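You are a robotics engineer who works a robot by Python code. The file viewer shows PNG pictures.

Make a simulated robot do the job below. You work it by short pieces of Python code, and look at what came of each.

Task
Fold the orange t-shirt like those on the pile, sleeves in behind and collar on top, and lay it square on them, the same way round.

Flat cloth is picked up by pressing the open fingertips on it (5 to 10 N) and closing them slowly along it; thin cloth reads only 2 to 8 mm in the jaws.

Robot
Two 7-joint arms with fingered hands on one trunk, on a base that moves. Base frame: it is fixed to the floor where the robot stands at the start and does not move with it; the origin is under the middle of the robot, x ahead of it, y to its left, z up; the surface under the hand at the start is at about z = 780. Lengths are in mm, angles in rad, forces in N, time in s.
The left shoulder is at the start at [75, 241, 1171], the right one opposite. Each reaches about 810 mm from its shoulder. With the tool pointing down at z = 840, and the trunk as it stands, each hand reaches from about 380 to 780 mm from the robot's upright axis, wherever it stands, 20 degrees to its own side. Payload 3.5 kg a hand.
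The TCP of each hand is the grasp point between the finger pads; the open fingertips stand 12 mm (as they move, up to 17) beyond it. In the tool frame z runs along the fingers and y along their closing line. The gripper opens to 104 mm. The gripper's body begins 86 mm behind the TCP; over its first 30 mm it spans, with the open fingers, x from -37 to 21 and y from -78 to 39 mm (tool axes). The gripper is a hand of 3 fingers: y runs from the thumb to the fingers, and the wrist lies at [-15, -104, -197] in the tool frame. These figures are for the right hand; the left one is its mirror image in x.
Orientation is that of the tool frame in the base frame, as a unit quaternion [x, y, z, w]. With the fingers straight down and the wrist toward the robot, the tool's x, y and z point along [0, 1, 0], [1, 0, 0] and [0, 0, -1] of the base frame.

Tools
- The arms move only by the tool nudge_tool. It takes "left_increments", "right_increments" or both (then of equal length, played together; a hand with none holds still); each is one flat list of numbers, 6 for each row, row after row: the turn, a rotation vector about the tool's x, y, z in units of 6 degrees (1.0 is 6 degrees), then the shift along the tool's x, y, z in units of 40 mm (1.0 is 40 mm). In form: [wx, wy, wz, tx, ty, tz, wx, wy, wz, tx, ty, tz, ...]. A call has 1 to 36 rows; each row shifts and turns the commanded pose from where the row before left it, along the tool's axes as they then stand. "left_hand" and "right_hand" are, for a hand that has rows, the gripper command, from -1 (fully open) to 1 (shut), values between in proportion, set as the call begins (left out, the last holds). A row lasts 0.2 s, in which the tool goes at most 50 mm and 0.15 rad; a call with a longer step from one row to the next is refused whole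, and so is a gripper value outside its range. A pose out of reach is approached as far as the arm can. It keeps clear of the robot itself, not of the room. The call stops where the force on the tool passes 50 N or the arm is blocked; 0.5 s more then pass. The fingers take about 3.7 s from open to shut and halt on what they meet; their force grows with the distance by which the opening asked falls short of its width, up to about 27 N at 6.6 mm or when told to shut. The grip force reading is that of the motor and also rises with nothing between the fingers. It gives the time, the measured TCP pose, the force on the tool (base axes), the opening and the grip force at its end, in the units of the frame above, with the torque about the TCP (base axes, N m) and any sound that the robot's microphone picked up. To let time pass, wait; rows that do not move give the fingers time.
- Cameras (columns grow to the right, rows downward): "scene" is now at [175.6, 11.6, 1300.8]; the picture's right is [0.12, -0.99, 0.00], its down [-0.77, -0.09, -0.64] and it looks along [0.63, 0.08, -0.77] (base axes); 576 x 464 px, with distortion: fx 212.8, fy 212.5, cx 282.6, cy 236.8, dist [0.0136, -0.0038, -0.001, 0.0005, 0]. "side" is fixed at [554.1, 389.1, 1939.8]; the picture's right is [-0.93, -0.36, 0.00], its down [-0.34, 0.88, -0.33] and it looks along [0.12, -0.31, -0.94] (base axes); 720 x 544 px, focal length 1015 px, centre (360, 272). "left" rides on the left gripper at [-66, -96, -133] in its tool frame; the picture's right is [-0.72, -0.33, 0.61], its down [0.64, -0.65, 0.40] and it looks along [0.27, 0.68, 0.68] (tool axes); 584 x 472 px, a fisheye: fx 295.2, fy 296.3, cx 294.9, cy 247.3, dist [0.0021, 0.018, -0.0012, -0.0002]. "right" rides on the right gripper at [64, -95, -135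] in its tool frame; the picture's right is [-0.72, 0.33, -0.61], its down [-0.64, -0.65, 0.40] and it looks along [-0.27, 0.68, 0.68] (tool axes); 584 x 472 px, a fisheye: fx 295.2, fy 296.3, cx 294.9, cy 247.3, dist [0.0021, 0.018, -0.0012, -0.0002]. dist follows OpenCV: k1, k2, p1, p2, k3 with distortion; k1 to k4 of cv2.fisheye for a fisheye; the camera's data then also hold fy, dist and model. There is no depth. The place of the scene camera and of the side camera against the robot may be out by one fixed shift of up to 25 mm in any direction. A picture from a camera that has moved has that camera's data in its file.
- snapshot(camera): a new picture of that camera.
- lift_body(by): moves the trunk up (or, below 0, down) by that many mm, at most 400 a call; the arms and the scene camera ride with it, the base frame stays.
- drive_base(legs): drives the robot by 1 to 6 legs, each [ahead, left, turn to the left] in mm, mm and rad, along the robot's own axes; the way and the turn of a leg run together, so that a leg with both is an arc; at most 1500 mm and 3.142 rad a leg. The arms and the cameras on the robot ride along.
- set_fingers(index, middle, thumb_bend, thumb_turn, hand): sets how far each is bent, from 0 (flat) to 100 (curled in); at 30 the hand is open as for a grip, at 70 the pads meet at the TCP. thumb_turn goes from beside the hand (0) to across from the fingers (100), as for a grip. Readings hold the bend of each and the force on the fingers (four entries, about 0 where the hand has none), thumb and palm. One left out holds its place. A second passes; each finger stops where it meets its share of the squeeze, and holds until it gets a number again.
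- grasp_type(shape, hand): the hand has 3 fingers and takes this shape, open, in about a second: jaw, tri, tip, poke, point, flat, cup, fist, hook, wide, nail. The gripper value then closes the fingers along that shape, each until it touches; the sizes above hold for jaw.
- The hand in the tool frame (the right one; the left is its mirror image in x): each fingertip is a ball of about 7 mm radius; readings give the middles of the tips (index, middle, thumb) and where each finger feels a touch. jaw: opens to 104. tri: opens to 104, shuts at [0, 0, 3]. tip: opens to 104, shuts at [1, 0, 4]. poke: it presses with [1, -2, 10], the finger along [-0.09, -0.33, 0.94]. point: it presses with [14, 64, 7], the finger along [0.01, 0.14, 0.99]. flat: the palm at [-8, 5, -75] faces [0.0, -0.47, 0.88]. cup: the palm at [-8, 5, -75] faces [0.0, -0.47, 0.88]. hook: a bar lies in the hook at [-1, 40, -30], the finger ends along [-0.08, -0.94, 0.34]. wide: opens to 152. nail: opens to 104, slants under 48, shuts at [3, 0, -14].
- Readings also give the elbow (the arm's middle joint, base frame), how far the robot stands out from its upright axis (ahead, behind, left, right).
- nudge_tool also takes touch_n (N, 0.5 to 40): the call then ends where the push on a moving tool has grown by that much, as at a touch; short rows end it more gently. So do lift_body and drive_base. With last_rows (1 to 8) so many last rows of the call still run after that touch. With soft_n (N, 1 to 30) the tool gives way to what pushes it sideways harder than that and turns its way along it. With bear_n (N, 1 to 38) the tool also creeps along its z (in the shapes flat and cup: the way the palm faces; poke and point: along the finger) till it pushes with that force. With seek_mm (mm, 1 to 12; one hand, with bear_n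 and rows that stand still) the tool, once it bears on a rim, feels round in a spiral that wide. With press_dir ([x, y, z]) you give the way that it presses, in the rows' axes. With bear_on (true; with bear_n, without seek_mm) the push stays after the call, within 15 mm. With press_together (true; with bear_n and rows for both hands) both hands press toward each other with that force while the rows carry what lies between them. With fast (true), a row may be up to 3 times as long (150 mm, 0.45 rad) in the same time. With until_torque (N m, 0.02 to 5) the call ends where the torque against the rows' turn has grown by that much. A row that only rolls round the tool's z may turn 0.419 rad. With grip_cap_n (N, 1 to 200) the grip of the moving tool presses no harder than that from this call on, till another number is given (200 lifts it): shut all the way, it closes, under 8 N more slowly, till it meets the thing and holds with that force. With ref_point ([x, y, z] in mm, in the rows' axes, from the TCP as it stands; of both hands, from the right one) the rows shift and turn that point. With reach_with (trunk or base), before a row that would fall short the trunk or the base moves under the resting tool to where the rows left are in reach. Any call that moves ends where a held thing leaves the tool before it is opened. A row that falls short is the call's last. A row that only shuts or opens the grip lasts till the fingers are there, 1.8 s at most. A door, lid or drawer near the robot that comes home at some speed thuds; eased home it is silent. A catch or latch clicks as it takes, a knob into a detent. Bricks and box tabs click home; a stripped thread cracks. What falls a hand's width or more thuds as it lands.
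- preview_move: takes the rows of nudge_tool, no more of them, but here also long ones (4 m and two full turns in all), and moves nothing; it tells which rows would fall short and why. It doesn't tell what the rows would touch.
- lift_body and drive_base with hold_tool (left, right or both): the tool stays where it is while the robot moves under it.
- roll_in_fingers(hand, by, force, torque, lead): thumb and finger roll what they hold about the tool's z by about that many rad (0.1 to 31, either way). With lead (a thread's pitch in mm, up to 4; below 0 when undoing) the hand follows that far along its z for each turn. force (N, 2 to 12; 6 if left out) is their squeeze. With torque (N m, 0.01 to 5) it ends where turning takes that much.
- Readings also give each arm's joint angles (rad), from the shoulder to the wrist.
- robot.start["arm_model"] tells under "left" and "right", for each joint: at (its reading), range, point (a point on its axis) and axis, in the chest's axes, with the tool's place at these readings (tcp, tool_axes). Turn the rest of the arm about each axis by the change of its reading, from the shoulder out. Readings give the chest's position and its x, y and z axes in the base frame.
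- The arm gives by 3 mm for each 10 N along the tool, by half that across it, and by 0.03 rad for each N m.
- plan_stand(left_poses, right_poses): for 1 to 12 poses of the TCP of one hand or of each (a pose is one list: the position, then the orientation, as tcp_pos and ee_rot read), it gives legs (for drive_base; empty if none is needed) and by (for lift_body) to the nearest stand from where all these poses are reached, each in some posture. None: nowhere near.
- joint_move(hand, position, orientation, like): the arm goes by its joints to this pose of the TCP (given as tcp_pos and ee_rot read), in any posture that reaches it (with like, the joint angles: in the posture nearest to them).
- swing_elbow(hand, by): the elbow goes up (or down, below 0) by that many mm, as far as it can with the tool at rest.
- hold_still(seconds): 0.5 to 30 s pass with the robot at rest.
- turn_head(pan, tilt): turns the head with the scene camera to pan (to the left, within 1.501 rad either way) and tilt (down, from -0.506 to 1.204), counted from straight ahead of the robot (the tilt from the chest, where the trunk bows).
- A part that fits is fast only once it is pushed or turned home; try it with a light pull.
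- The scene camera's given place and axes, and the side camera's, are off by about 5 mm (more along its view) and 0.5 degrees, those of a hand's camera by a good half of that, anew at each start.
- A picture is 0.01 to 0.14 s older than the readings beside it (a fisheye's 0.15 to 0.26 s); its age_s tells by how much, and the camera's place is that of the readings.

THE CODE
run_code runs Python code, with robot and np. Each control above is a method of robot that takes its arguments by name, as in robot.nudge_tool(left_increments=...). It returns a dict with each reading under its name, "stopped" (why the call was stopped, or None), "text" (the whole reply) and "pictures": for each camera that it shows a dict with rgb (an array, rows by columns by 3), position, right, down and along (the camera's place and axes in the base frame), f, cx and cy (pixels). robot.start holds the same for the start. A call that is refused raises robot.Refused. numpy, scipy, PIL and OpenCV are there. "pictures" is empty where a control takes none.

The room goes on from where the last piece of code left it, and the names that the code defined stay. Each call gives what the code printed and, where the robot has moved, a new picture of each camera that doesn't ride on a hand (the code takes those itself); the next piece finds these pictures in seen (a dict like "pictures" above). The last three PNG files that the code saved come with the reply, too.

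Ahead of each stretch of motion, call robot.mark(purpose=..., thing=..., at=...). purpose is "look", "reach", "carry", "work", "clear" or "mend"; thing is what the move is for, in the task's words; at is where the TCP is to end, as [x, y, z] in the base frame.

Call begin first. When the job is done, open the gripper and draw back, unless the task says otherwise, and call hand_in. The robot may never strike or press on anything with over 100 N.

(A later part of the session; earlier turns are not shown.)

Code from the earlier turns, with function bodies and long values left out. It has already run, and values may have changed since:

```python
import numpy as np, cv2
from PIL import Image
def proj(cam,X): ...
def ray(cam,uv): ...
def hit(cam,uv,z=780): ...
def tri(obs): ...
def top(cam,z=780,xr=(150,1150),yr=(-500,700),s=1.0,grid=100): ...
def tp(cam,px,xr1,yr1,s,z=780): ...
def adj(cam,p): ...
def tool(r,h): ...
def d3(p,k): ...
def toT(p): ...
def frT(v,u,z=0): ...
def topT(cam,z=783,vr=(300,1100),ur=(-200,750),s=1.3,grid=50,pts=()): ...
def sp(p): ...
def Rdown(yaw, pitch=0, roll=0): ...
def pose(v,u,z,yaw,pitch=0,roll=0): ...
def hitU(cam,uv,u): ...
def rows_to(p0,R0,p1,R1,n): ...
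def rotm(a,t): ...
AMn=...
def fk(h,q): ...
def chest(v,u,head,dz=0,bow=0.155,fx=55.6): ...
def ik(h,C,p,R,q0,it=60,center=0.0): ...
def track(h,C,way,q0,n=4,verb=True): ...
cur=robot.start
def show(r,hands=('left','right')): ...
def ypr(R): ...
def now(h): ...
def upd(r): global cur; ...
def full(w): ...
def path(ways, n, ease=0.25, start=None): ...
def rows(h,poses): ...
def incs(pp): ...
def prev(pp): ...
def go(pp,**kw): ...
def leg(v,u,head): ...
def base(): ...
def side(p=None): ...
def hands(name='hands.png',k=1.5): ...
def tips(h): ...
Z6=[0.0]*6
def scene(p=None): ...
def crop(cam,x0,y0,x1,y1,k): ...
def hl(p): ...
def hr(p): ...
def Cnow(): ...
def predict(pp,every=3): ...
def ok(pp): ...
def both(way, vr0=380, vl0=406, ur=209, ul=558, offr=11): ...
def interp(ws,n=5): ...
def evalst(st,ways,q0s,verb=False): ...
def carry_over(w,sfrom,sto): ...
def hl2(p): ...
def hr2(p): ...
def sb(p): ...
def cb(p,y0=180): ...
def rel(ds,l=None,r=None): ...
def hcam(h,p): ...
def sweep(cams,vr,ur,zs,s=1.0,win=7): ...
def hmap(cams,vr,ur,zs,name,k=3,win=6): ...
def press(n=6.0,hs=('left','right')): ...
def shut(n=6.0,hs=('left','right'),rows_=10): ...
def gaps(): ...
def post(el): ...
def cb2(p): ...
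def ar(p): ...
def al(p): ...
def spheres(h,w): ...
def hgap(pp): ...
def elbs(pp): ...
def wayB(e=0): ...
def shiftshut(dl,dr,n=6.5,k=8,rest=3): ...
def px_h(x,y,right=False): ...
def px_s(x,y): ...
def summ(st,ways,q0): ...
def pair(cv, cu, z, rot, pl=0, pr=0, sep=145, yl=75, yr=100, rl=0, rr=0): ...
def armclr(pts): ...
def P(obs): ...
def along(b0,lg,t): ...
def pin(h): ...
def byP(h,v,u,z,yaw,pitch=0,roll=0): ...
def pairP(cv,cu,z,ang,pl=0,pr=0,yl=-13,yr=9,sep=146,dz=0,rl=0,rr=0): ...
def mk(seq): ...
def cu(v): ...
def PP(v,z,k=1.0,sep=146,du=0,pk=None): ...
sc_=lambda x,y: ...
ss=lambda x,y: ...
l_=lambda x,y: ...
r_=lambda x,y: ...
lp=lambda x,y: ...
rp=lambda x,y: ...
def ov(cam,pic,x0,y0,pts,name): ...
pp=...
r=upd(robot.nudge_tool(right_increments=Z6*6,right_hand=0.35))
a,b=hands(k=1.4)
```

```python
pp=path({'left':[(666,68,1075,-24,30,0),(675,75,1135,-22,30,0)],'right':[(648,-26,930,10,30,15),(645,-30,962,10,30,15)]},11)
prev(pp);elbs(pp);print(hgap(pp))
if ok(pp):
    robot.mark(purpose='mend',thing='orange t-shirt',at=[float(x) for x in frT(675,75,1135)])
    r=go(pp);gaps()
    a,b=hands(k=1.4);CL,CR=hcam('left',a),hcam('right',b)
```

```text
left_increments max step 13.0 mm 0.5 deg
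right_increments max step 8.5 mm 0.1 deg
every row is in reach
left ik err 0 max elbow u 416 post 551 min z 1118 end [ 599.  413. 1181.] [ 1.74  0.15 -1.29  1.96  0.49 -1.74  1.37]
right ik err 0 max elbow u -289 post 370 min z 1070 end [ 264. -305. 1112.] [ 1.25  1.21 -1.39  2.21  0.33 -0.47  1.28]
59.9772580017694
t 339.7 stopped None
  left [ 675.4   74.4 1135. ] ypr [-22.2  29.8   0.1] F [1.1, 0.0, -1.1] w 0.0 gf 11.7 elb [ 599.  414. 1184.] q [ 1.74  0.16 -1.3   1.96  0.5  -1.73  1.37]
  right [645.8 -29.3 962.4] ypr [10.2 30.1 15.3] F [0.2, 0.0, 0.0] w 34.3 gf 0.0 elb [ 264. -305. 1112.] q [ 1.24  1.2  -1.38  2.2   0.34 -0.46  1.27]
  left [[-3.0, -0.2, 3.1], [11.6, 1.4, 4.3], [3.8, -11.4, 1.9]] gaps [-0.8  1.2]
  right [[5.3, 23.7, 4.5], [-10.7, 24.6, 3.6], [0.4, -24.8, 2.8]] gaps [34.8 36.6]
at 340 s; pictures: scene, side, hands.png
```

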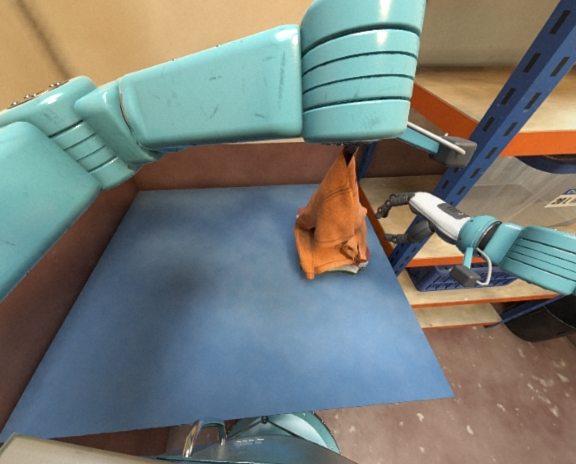

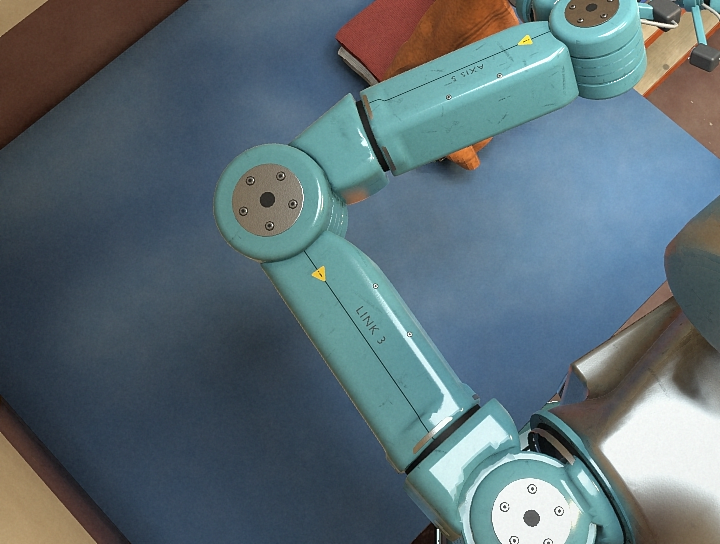

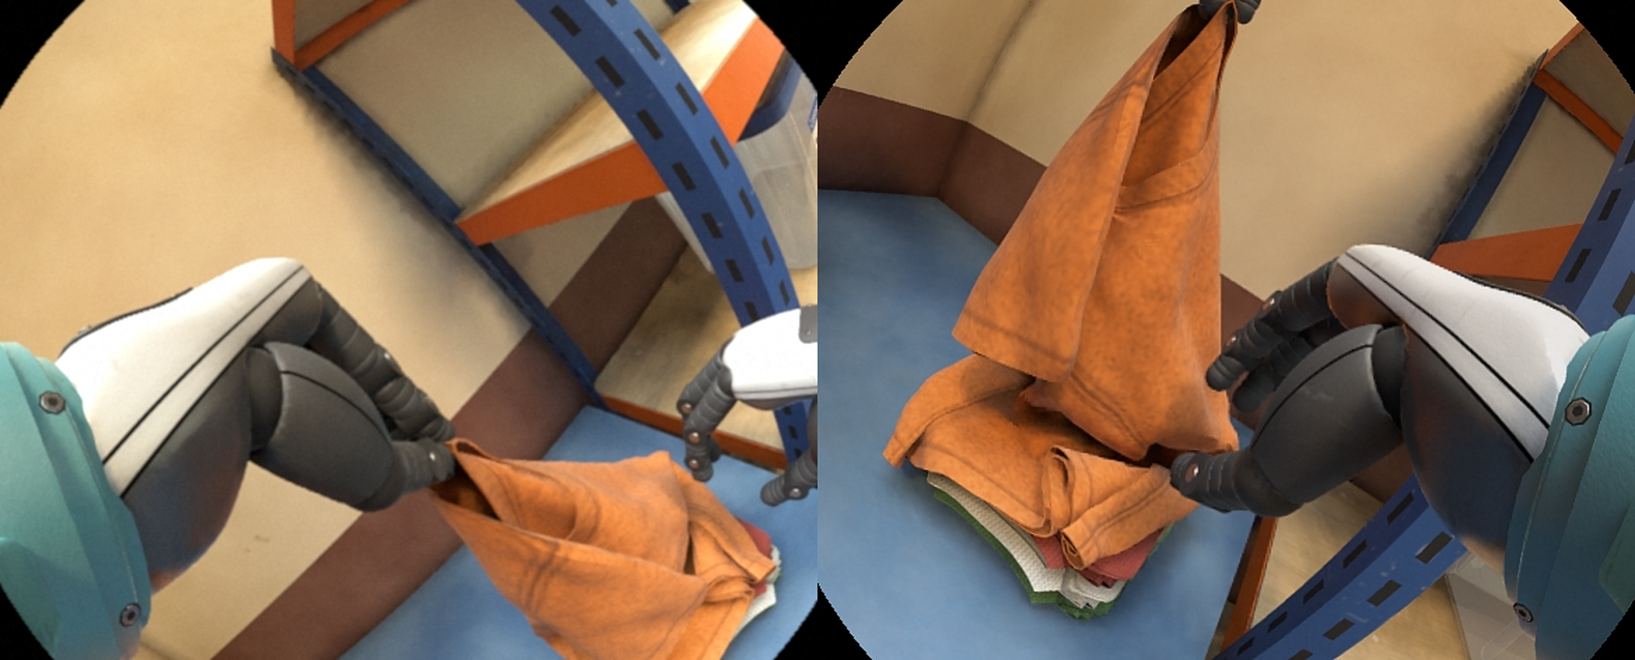

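```python
Image.fromarray(b['rgb'][0:400,20:360]).resize((1020,1200),Image.LANCZOS).save('r.png')
Image.fromarray(a['rgb'][272:472,284:584]).resize((1200,800),Image.LANCZOS).save('l.png')
sc=scene();Image.fromarray(sc['rgb'][130:290,270:430]).resize((1120,1120),Image.LANCZOS).save('s.png')
print(toT(CL['position']),toT(CR['position']),toT(sc['position']))
```

```text
[ 513.86360394   69.54860423 1205.48129512] [ 485.98362581  -31.48660912 1040.17397677] [ 357.30029819  217.78181359 1299.87160246]
at 341 s; pictures: r.png, l.png, s.png
```

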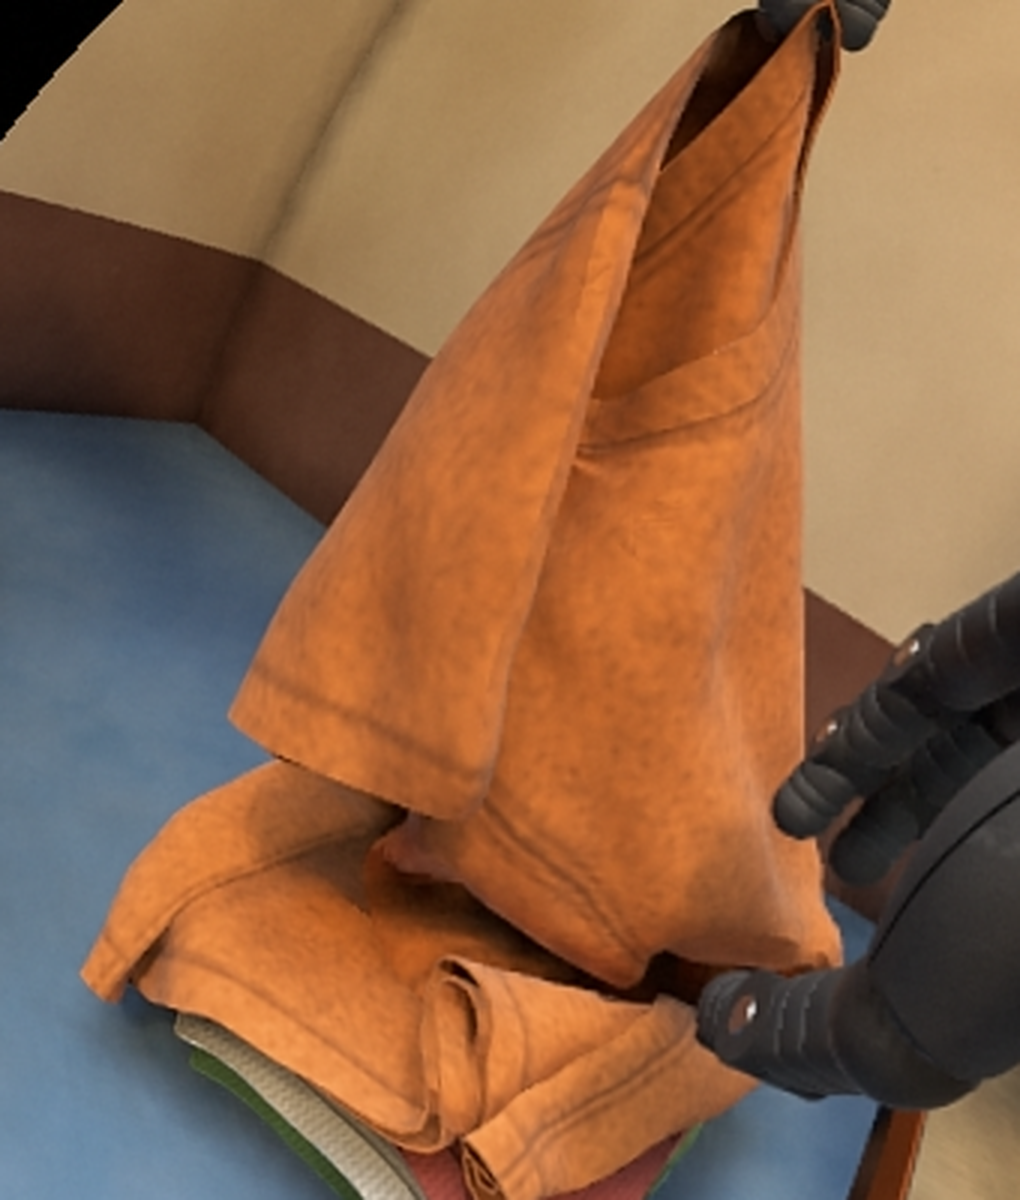

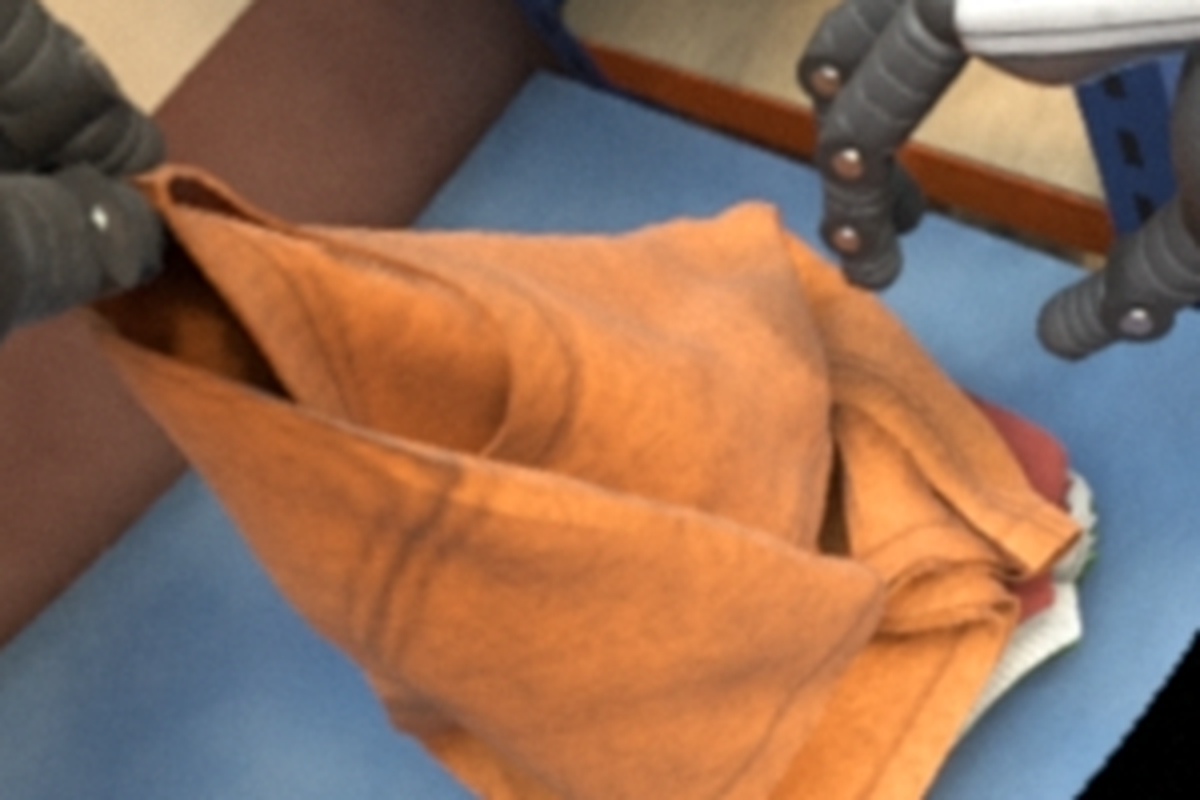

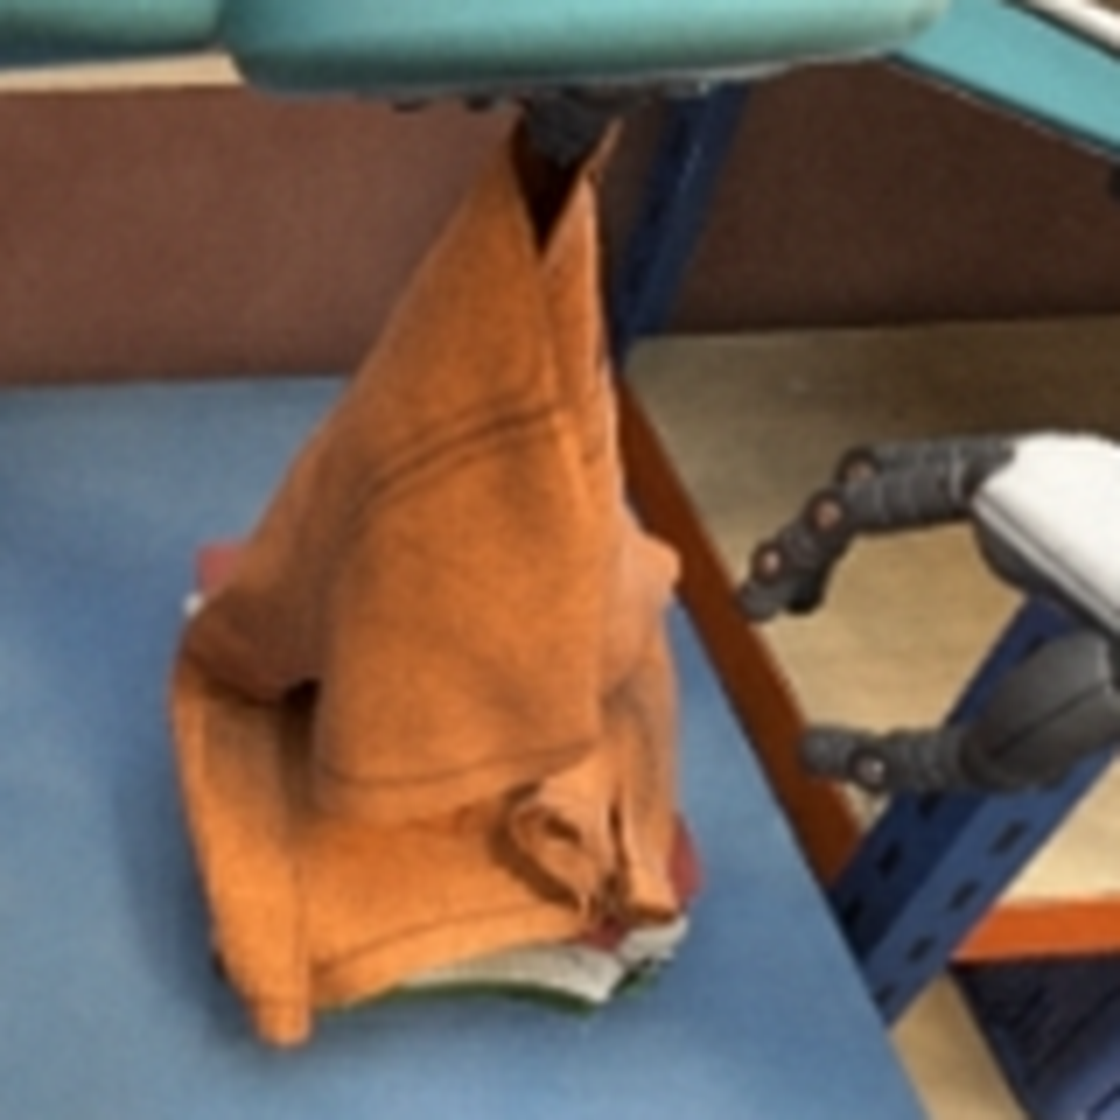

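```python
pp=path({'left':[(685,76,1200,-20,34,0),(695,78,1270,-18,38,0)],'right':[(638,-34,978,12,32,15),(630,-38,995,14,34,15)]},12)
prev(pp);elbs(pp);print(hgap(pp))
if ok(pp):
    robot.mark(purpose='mend',thing='orange t-shirt',at=[float(x) for x in frT(695,78,1270)])
    r=go(pp);gaps()
    a,b=hands(k=1.4);CL,CR=hcam('left',a),hcam('right',b)
    sc=scene();Image.fromarray(sc['rgb'][60:300,230:470]).resize((1080,1080),Image.LANCZOS).save('s.png')
    Image.fromarray(b['rgb'][0:400,20:360]).resize((1020,1200),Image.LANCZOS).save('r.png')
```

```text
left_increments max step 13.8 mm 1.0 deg
right_increments max step 3.8 mm 0.6 deg
every row is in reach
left ik err 0 max elbow u 413 post 541 min z 1186 end [ 585.  402. 1255.] [ 1.97  0.1  -1.17  1.77  0.56 -1.75  1.25]
right ik err 0 max elbow u -305 post 388 min z 1113 end [ 238. -312. 1131.] [ 1.29  1.31 -1.39  2.25  0.4  -0.33  1.22]
126.3924103550851
t 343.4 stopped None
  left [ 694.5   77.7 1270.5] ypr [-18.   38.1  -0.2] F [2.1, 0.4, -1.0] w 0.0 gf 11.9 elb [ 583.  407. 1265.] q [ 2.01  0.12 -1.2   1.78  0.6  -1.73  1.29]
  right [629.9 -38.2 995. ] ypr [13.4 33.7 15. ] F [0.6, 0.2, -0.3] w 34.3 gf 0.0 elb [ 238. -312. 1130.] q [ 1.28  1.31 -1.38  2.26  0.41 -0.34  1.22]
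  left [[-2.7, -1.5, 3.4], [11.6, 1.4, 4.3], [3.8, -11.4, 1.9]] gaps [-2.1  1.2]
  right [[5.3, 23.7, 4.5], [-10.7, 24.6, 3.6], [0.4, -24.8, 2.8]] gaps [34.8 36.6]
at 344 s; pictures: scene, side, hands.png, s.png, r.png
```

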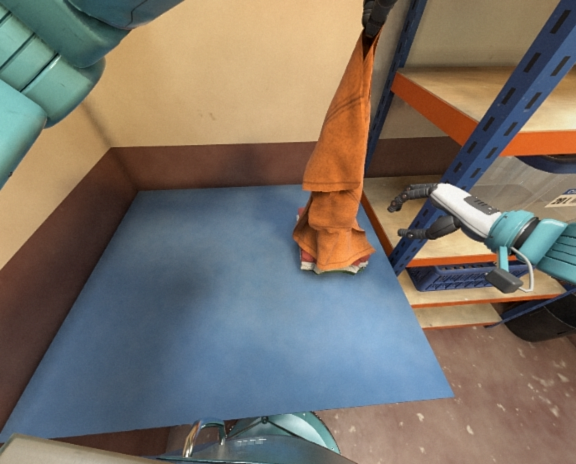

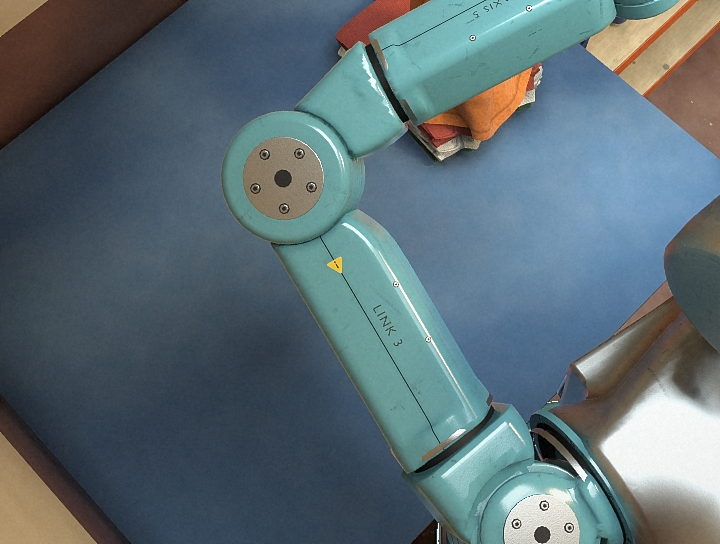

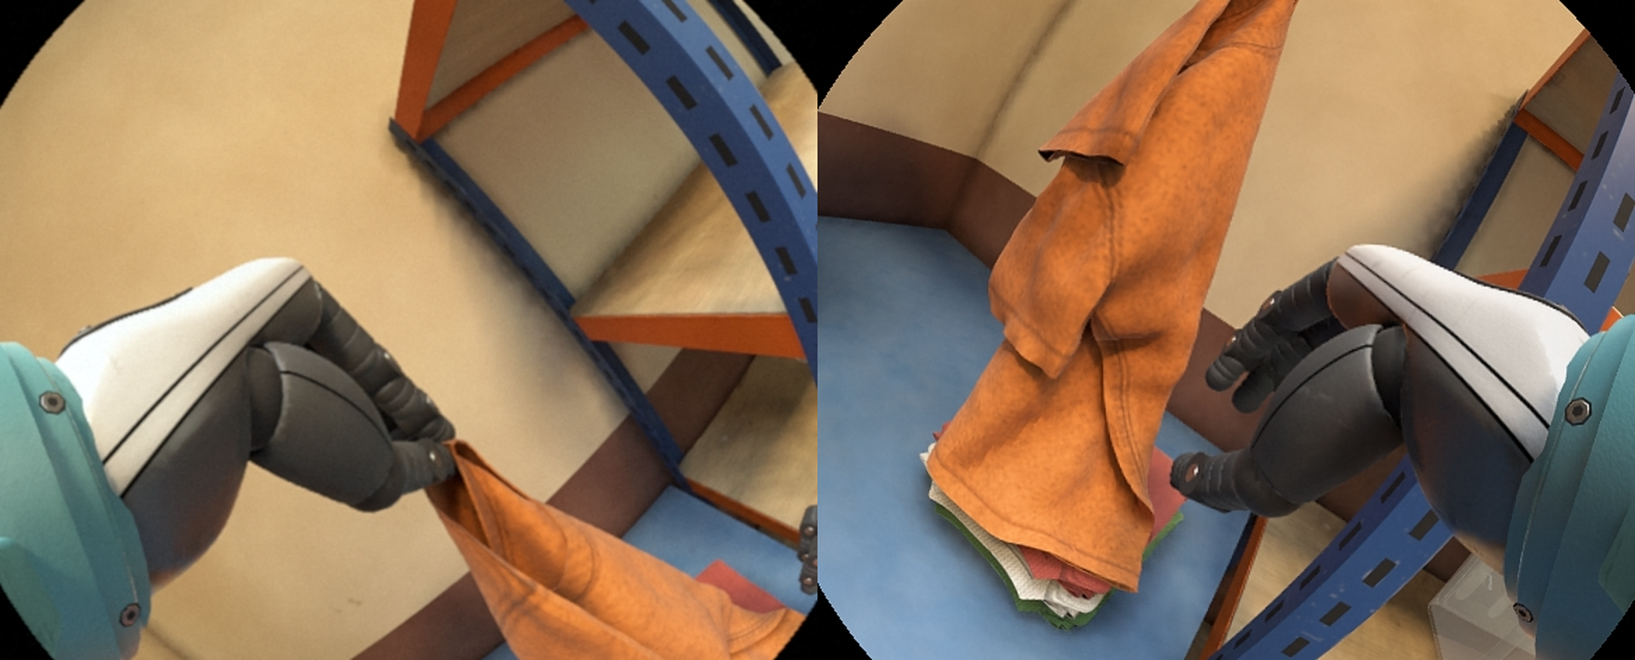

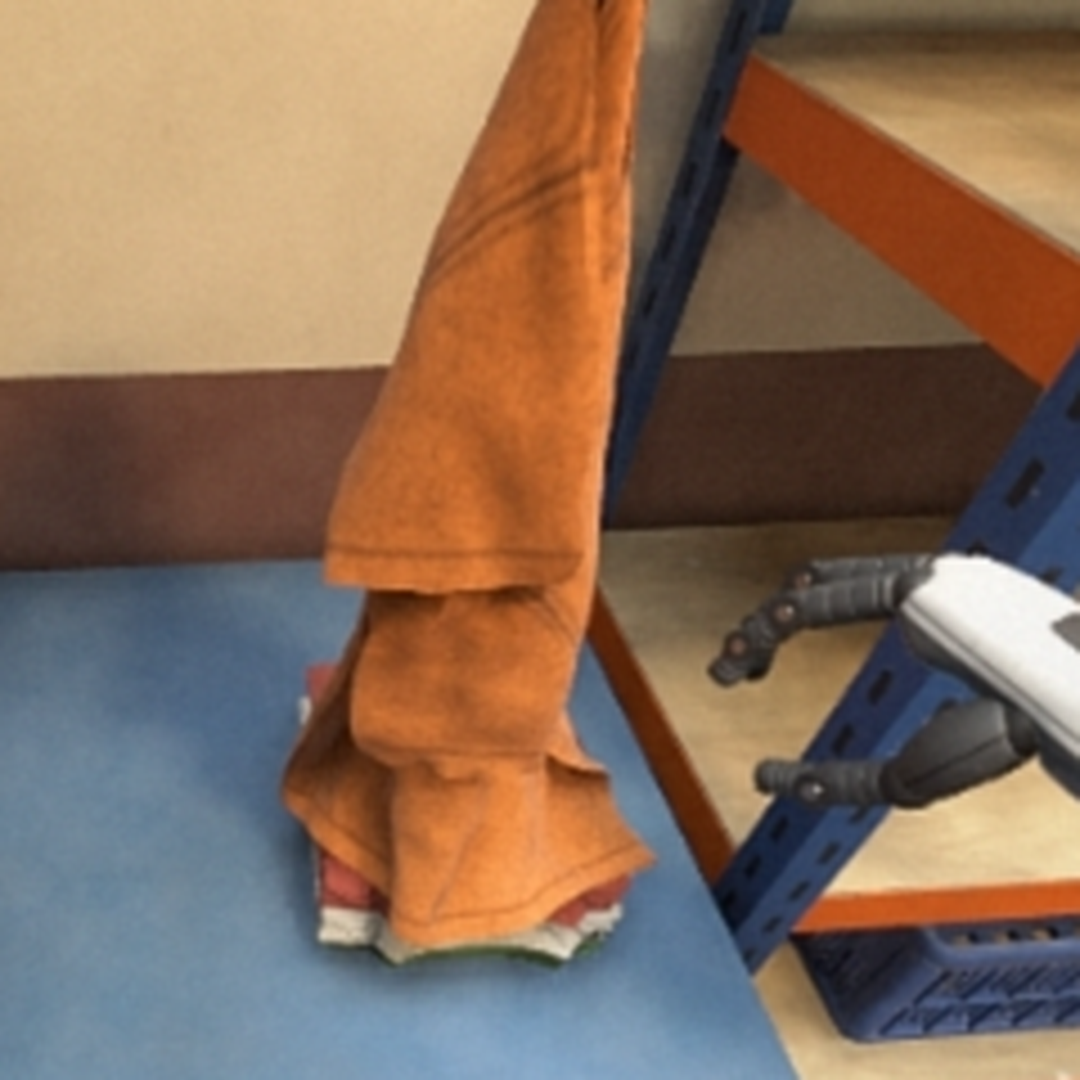

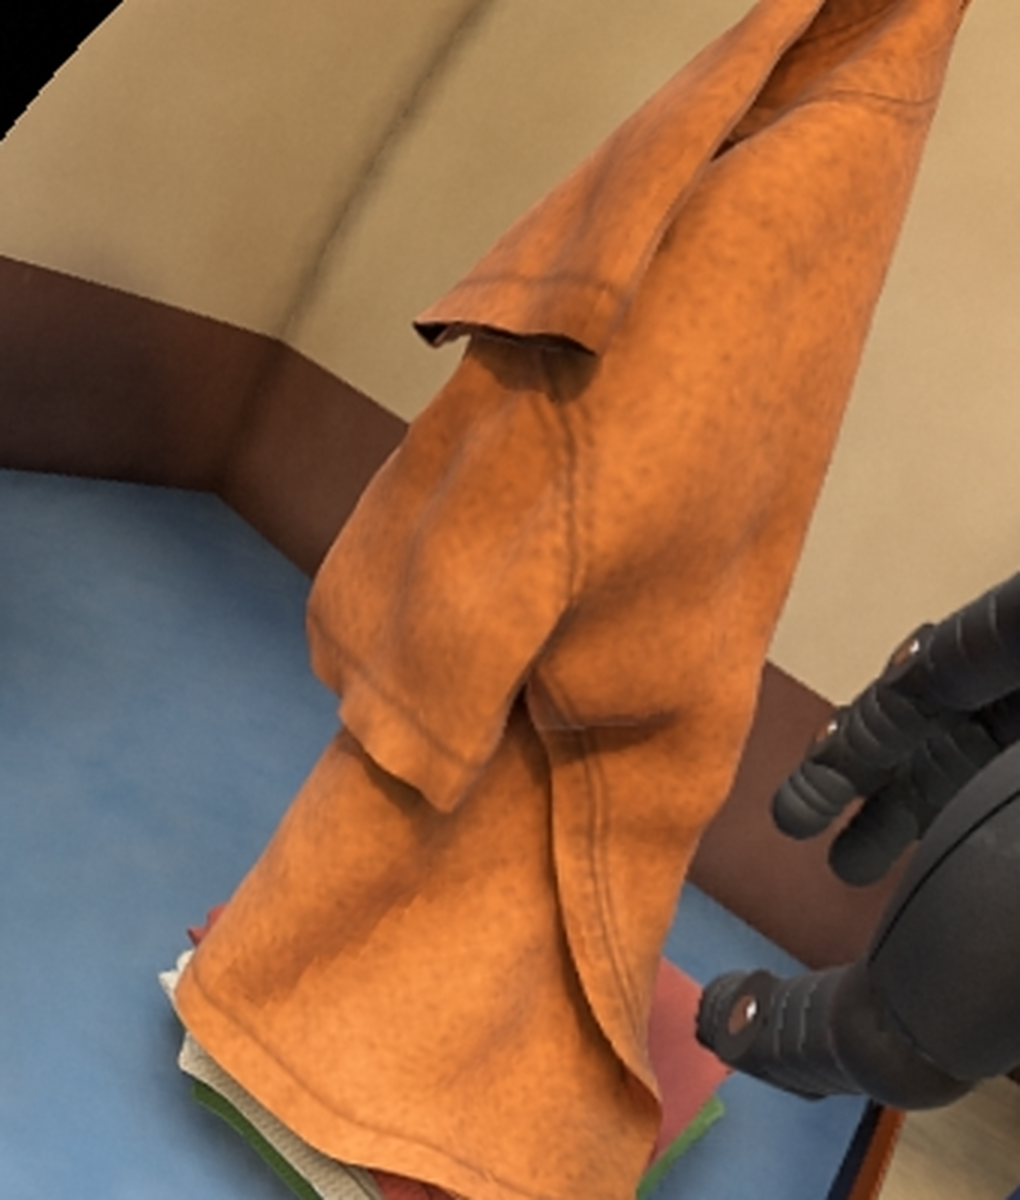

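```python
def ovl(cam,x0,y0,w,h,k,pts,name=None):
    im=np.array(Image.fromarray(cam['rgb'][y0:y0+h,x0:x0+w]).resize((int(w*k),int(h*k)),Image.LANCZOS))
    for i,p in enumerate(pts):
        uv=(proj(cam,frT(*p[:3]))[0]-[x0,y0]+.5)*k;cv2.circle(im,tuple(int(x) for x in uv),4,(0,255,0),-1);cv2.putText(im,str(i),(int(uv[0])+6,int(uv[1])),0,.6,(0,255,255),2)
    if name: Image.fromarray(im).save(name)
    return im
pts=tips('right')+tips('left')+[(615,115,810),(610,15,810)]
ovl(sc,250,0,220,300,4,pts,'s.png')
ovl(CR,20,0,340,472,2.6,pts,'r.png')
print(toT(CR['position']))
```

```text
[ 465.76710633  -49.79343177 1062.25691272]
at 344 s; pictures: s.png, r.png
```

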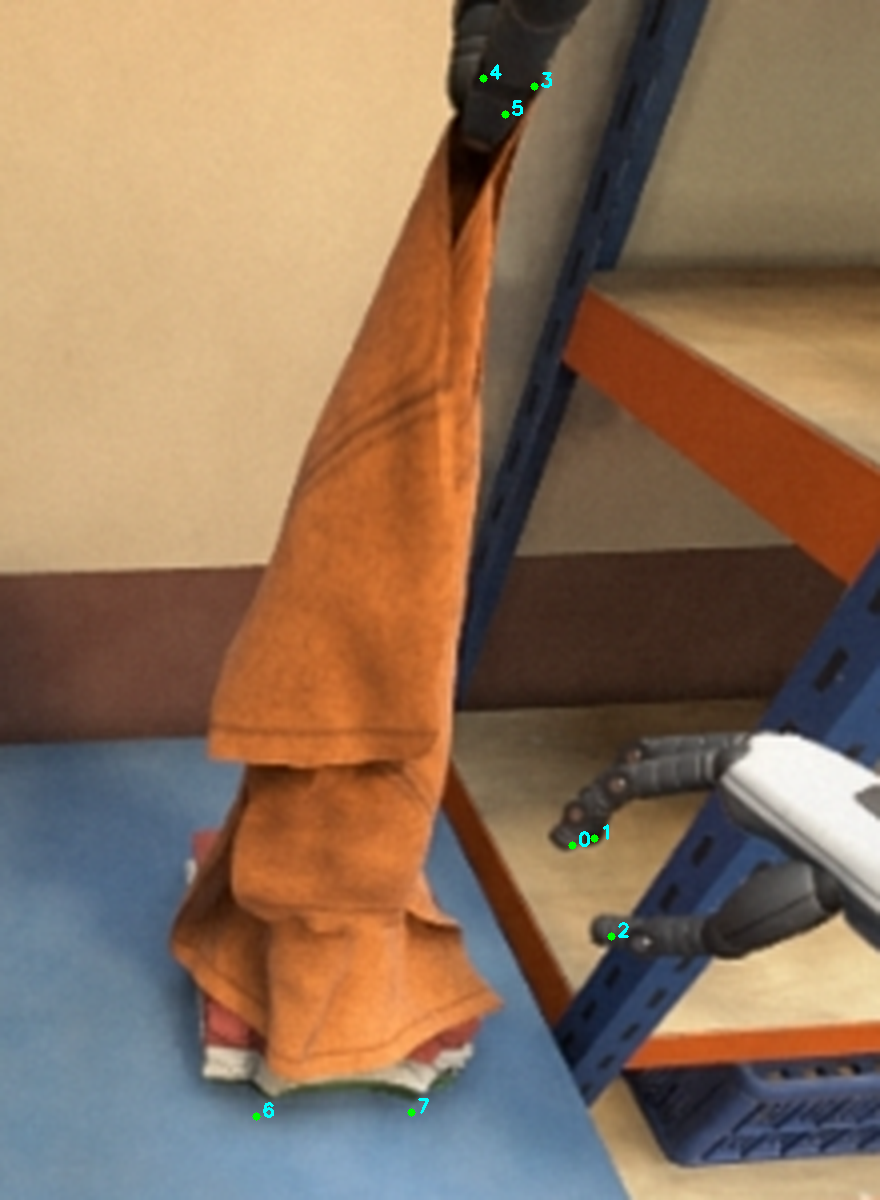

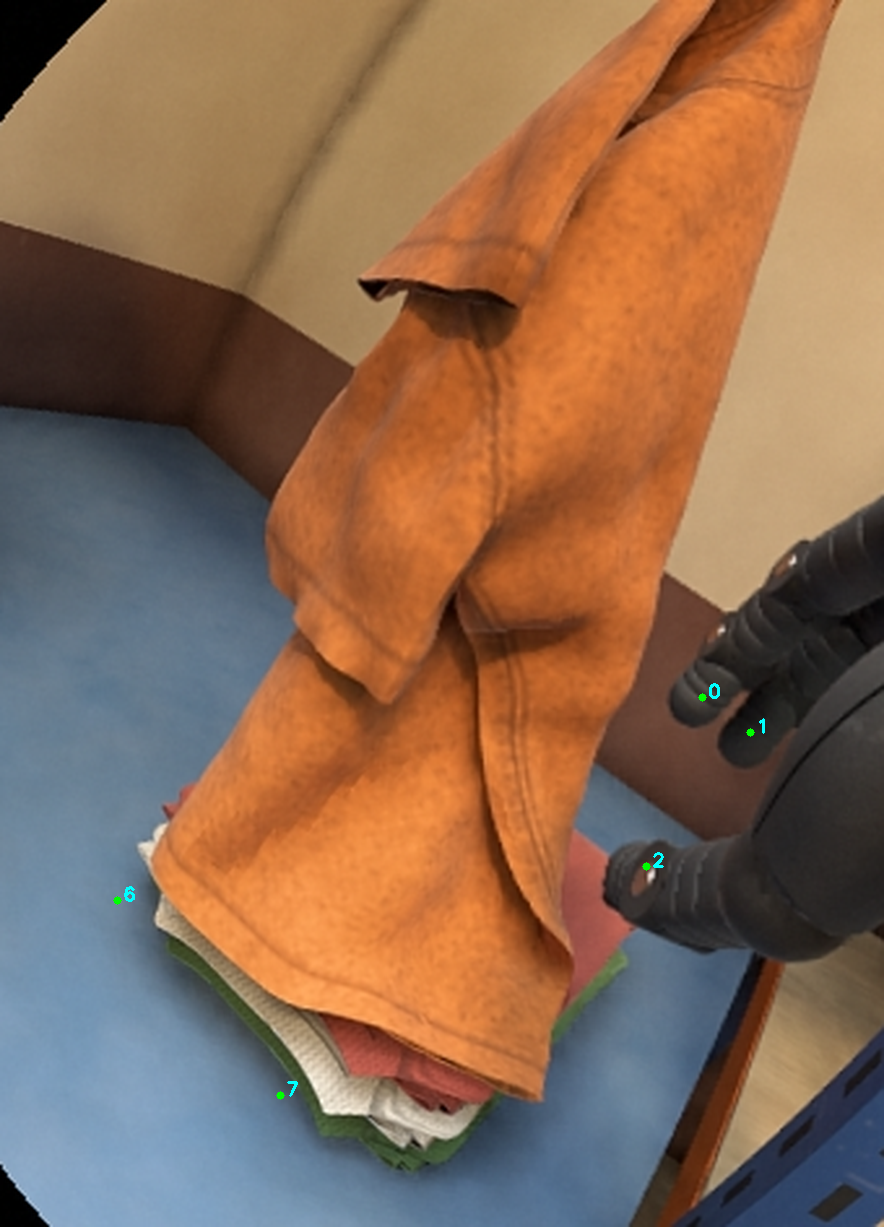

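```python
sp=lambda x,y:(250+(x+7)/4-.5,(y+6)/4-.5)
rp=lambda x,y:(20+x/2.6-.5,y/2.6-.5)
for n,s_,r_ in [('R cuff low',(403,908),(388,702)),('cuff step',(268,918),(294,615)),('cuff left',(233,880),(268,540)),('L cuff top',(432,752),(518,305)),('L cuff low',(208,757),(358,282)),('R hem',(501,1003),(542,1100)),('hem bulge',(272,1070),(153,868)),('seam',(432,810),(497,420))]:
    print(n,P([(sc,sp(*s_)),(CR,rp(*r_))]))
cams=[CR,sc]
```

```text
R cuff low (array([645.,  46., 956.]), array([6.4, 6.4]))
cuff step (array([665., 111., 939.]), array([1.3, 1.3]))
cuff left (array([668., 134., 959.]), array([7.5, 7.5]))
L cuff top (array([ 639.,   65., 1069.]), array([3.8, 3.8]))
L cuff low (array([ 670.,  154., 1050.]), array([1.9, 1.9]))
R hem (array([662., -56., 843.]), array([0.8, 0.8]))
hem bulge (array([622., 103., 840.]), array([3.2, 3.2]))
seam (array([ 639.,   54., 1038.]), array([1.3, 1.3]))
at 344 s; pictures: none, as the robot has not moved
```

```python
def postclr(h,ws):
    m=1e9
    for w in ws:
        for c,rad in spheres(h,w):
            c=toT(c);m=min(m,np.hypot(max(651-c[0],0),max(c[1]+135,0))-rad)
    return m
for yw,rl in ((-15,70),(-20,70),(-20,60),(-25,80)):
    pp=path({'right':[(622,-20,982,0,17,45),(634,5,972,yw,0,rl)]},14)
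    print(yw,rl,ok(pp),postclr('right',pp['right']));elbs(pp)
    p2=path({'right':[(622,-20,982,0,17,45),(634,5,972,yw,0,rl),(662,100,972,yw,0,rl)]},24);print(ok(p2));elbs(p2)
```

```text
-15 70 True 21.84094831939531
right ik err 0 max elbow u -297 post 387 min z 1075 end [ 250. -297. 1075.] [ 0.9   1.17 -1.12  2.07  1.03 -0.14  1.48]
True
right ik err 0 max elbow u -255 post 267 min z 1131 end [ 384. -255. 1177.] [ 1.83  0.79 -2.24  2.07  2.46  0.52  0.43]
-20 70 True 24.13975571085659
right ik err 0 max elbow u -290 post 394 min z 1049 end [ 237. -290. 1049.] [ 0.68  1.12 -0.88  2.14  0.63 -0.27  1.83]
True
right ik err 0 max elbow u -229 post 356 min z 978 end [ 295. -229.  978.] [ 0.69  0.76 -0.87  2.13  0.42 -0.58  1.86]
-20 60 True 26.16644640823047
right ik err 0 max elbow u -300 post 394 min z 1088 end [ 257. -300. 1088.] [ 1.02  1.18 -1.18  2.19  0.58 -0.42  1.92]
True
right ik err 0 max elbow u -252 post 319 min z 1036 end [ 332. -252. 1036.] [ 1.03  0.84 -1.17  2.17  0.39 -0.72  2.03]
-25 80 True 23.766625925722437
right ik err 0 max elbow u -252 post 394 min z 982 end [ 205. -252.  982.] [ 0.3   0.92 -0.5   2.13  0.66 -0.24  1.67]
True
right ik err 0 max elbow u -165 post 395 min z 912 end [ 250. -165.  912.] [ 0.36  0.52 -0.56  2.11  0.42 -0.52  1.63]
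at 345 s; pictures: scene, side
```

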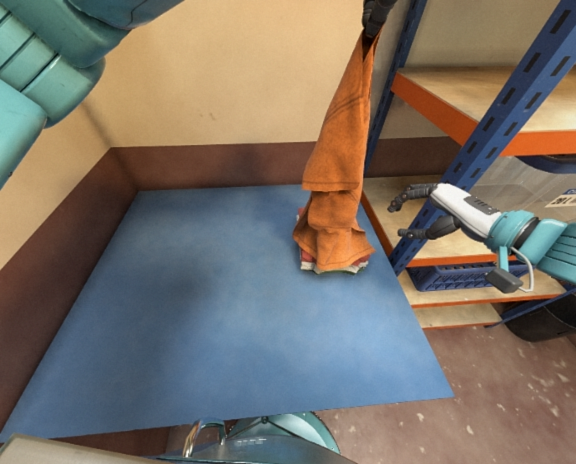

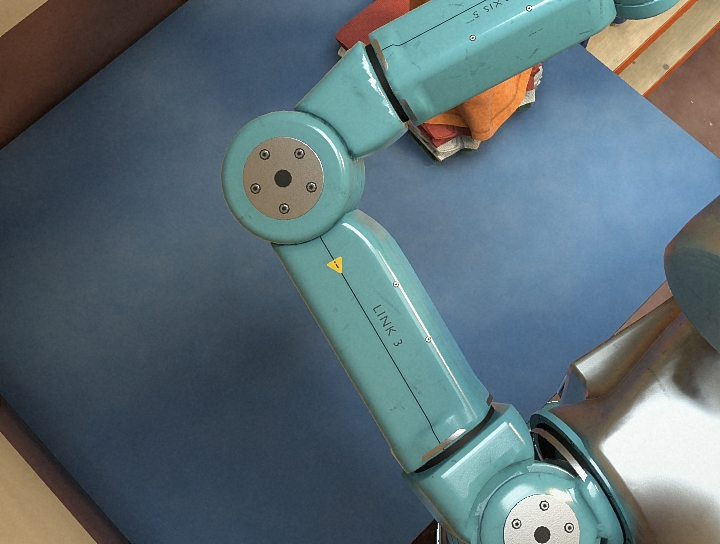

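```python
print(AMn['right']['rng'].round(2).tolist());print(AMn['left']['rng'].round(2).tolist())
def tryp(h,ws,n=30,verb=True):
    pp=path({h:ws},n);q=np.array(cur[h+'_joint angles']);worst=0;C=Cnow()
    for w in pp[h]:
        q,e,er,pts=ik(h,C,frT(*w[:3]),Rdown(*w[3:]),q);worst=max(worst,e+100*er)
    return round(worst),q.round(2).tolist(),toT(pts[3]).round(0).tolist(),toT(pts[5]).round(0).tolist()
for yw in (-75,-90,-105,-120):
    for rl in (40,55,70):
        for pt in (0,-15):
            print(yw,rl,pt,tryp('right',[(590,30,985,(yw+13)/2,15+pt/2,(rl+15)/2),(600,100,985,yw,pt,rl),(662,90,975,yw,pt,rl)]))
for yw in (-18,0,20,40):
    for pt in (38,50,60):
        print('L',yw,pt,tryp('left',[(695,100,1320,yw,pt,0)]))
```

```text
[[-1.15, 2.97], [-0.4, 2.57], [-2.57, 2.57], [0.03, 2.51], [-2.86, 2.86], [-2.01, 2.01], [-3.0, 3.0]]
[[-1.15, 2.97], [-0.4, 2.57], [-2.57, 2.57], [0.03, 2.51], [-2.86, 2.86], [-2.01, 2.01], [-3.0, 3.0]]
-75 40 0 (45, [1.64, 0.27, -1.67, 2.05, 0.65, -1.98, 2.97], [480.0, -128.0, 1141.0], [506.0, 150.0, 1117.0])
-75 40 -15 (25, [1.47, 0.38, -1.43, 2.1, 0.66, -1.91, 2.92], [459.0, -156.0, 1100.0], [512.0, 116.0, 1139.0])
-75 55 0 (53, [1.42, 0.35, -1.64, 2.14, 0.19, -1.98, 2.97], [458.0, -147.0, 1080.0], [479.0, 132.0, 1074.0])
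-75 55 -15 (31, [1.25, 0.38, -1.39, 2.2, 0.23, -1.96, 2.96], [438.0, -153.0, 1042.0], [478.0, 118.0, 1099.0])
-75 70 0 (32, [0.75, 0.27, -1.21, 2.15, -0.64, -1.81, 2.53], [361.0, -104.0, 929.0], [451.0, 142.0, 1028.0])
-75 70 -15 (29, [0.72, 0.27, -1.1, 2.21, -0.45, -1.8, 2.65], [357.0, -105.0, 927.0], [455.0, 125.0, 1054.0])
-90 40 0 (92, [1.65, 0.2, -1.64, 1.81, 0.75, -1.98, 2.97], [488.0, -106.0, 1144.0], [561.0, 163.0, 1125.0])
-90 40 -15 (73, [1.41, 0.31, -1.36, 1.95, 0.62, -1.98, 2.97], [464.0, -137.0, 1084.0], [544.0, 126.0, 1134.0])
-90 55 0 (102, [1.33, 0.29, -1.54, 1.95, 0.15, -1.98, 2.97], [457.0, -129.0, 1056.0], [521.0, 143.0, 1062.0])
-90 55 -15 (73, [0.44, -0.27, -0.71, 2.06, -0.88, -1.83, 2.06], [320.0, 63.0, 903.0], [492.0, 165.0, 1099.0])
-90 70 0 (33, [0.57, -0.01, -1.05, 1.97, -0.99, -1.84, 2.4], [337.0, -15.0, 900.0], [472.0, 194.0, 1028.0])
-90 70 -15 (30, [0.53, -0.03, -0.96, 2.05, -0.85, -1.84, 2.51], [331.0, -8.0, 897.0], [472.0, 177.0, 1054.0])
-105 40 0 (134, [1.75, -0.06, -1.72, 1.32, 0.98, -1.98, 2.97], [503.0, -31.0, 1172.0], [640.0, 211.0, 1134.0])
-105 40 -15 (122, [1.35, 0.23, -1.29, 1.74, 0.55, -1.98, 2.97], [468.0, -113.0, 1067.0], [591.0, 132.0, 1123.0])
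-105 55 0 (134, [0.53, -0.37, -0.81, 1.74, -1.22, -1.95, 2.15], [342.0, 88.0, 923.0], [525.0, 235.0, 1076.0])
-105 55 -15 (94, [0.5, -0.37, -0.74, 1.87, -1.06, -1.95, 2.25], [338.0, 87.0, 920.0], [517.0, 206.0, 1099.0])
-105 70 0 (33, [0.49, -0.25, -0.93, 1.73, -1.28, -1.87, 2.42], [330.0, 59.0, 906.0], [505.0, 240.0, 1028.0])
-105 70 -15 (33, [0.47, -0.27, -0.87, 1.83, -1.15, -1.86, 2.55], [325.0, 63.0, 905.0], [501.0, 223.0, 1054.0])
-120 40 0 (130, [2.31, -0.37, -2.54, 1.16, 2.15, -1.52, 2.97], [464.0, 58.0, 1302.0], [673.0, 197.0, 1179.0])
-120 40 -15 (148, [0.53, -0.37, -0.62, 1.79, -0.98, -1.98, 2.29], [347.0, 83.0, 923.0], [550.0, 182.0, 1088.0])
-120 55 0 (160, [0.53, -0.37, -0.76, 1.63, -1.28, -1.98, 2.32], [345.0, 86.0, 924.0], [546.0, 233.0, 1052.0])
-120 55 -15 (115, [0.52, -0.37, -0.73, 1.73, -1.13, -1.98, 2.48], [343.0, 86.0, 922.0], [538.0, 217.0, 1075.0])
-120 70 0 (84, [0.54, -0.37, -0.86, 1.5, -1.39, -1.98, 2.54], [346.0, 88.0, 925.0], [541.0, 263.0, 1022.0])
-120 70 -15 (66, [0.53, -0.37, -0.83, 1.61, -1.26, -1.98, 2.71], [344.0, 88.0, 924.0], [535.0, 251.0, 1047.0])
L -18 38 (0, [2.09, 0.15, -1.12, 1.72, 0.68, -1.73, 1.19], [576.0, 419.0, 1289.0], [506.0, 177.0, 1411.0])
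L -18 50 (0, [2.06, 0.2, -1.22, 1.88, 0.47, -1.71, 1.3], [582.0, 432.0, 1279.0], [492.0, 182.0, 1367.0])
L -18 60 (0, [2.04, 0.23, -1.31, 1.98, 0.27, -1.69, 1.38], [585.0, 439.0, 1270.0], [488.0, 183.0, 1328.0])
L 0 38 (0, [2.17, -0.03, -1.21, 1.52, 0.61, -1.97, 1.32], [554.0, 368.0, 1309.0], [491.0, 115.0, 1411.0])
L 0 50 (0, [2.15, 0.0, -1.32, 1.67, 0.44, -1.98, 1.39], [560.0, 374.0, 1302.0], [477.0, 115.0, 1367.0])
L 0 60 (0, [2.17, 0.02, -1.44, 1.76, 0.31, -1.98, 1.47], [561.0, 379.0, 1304.0], [472.0, 115.0, 1328.0])
L 20 38 (0, [2.46, -0.22, -1.6, 1.16, 0.98, -1.98, 1.57], [489.0, 320.0, 1363.0], [498.0, 45.0, 1411.0])
L 20 50 (0, [2.5, -0.23, -1.74, 1.3, 0.92, -1.98, 1.68], [483.0, 319.0, 1369.0], [485.0, 40.0, 1367.0])
L 20 60 (0, [2.55, -0.26, -1.86, 1.39, 0.88, -1.98, 1.78], [474.0, 314.0, 1373.0], [480.0, 38.0, 1328.0])
L 40 38 (33, [2.61, -0.37, -1.94, 0.93, 1.33, -1.98, 1.68], [449.0, 288.0, 1373.0], [521.0, 19.0, 1407.0])
L 40 50 (38, [2.63, -0.37, -2.01, 1.08, 1.23, -1.98, 1.74], [446.0, 289.0, 1376.0], [512.0, 17.0, 1369.0])
L 40 60 (45, [2.64, -0.37, -2.07, 1.19, 1.14, -1.98, 1.78], [445.0, 290.0, 1377.0], [510.0, 20.0, 1339.0])
at 345 s; pictures: none, as the robot has not moved
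```

```python
ims=[scene()['rgb'].astype(np.float32) for _ in range(4)]
sc=scene();sc['rgb']=np.mean(ims,0).astype(np.uint8)
ovl(sc,280,180,110,110,10,[],'s.png')
for z in (820,840,860): print(z,toT(hit(sc,sp(172,945),z)).round(0),toT(hit(sc,sp(265,990),z)).round(0))
sd=side();Image.fromarray(sd['rgb'][0:190,310:580]).resize((1080,760),Image.LANCZOS).save('side.png')
```

```text
820 [748. 150. 820.] [702.  90. 820.]
840 [732. 152. 840.] [688.  95. 840.]
860 [715. 155. 860.] [673. 100. 860.]
at 345 s; pictures: s.png, side.png
```

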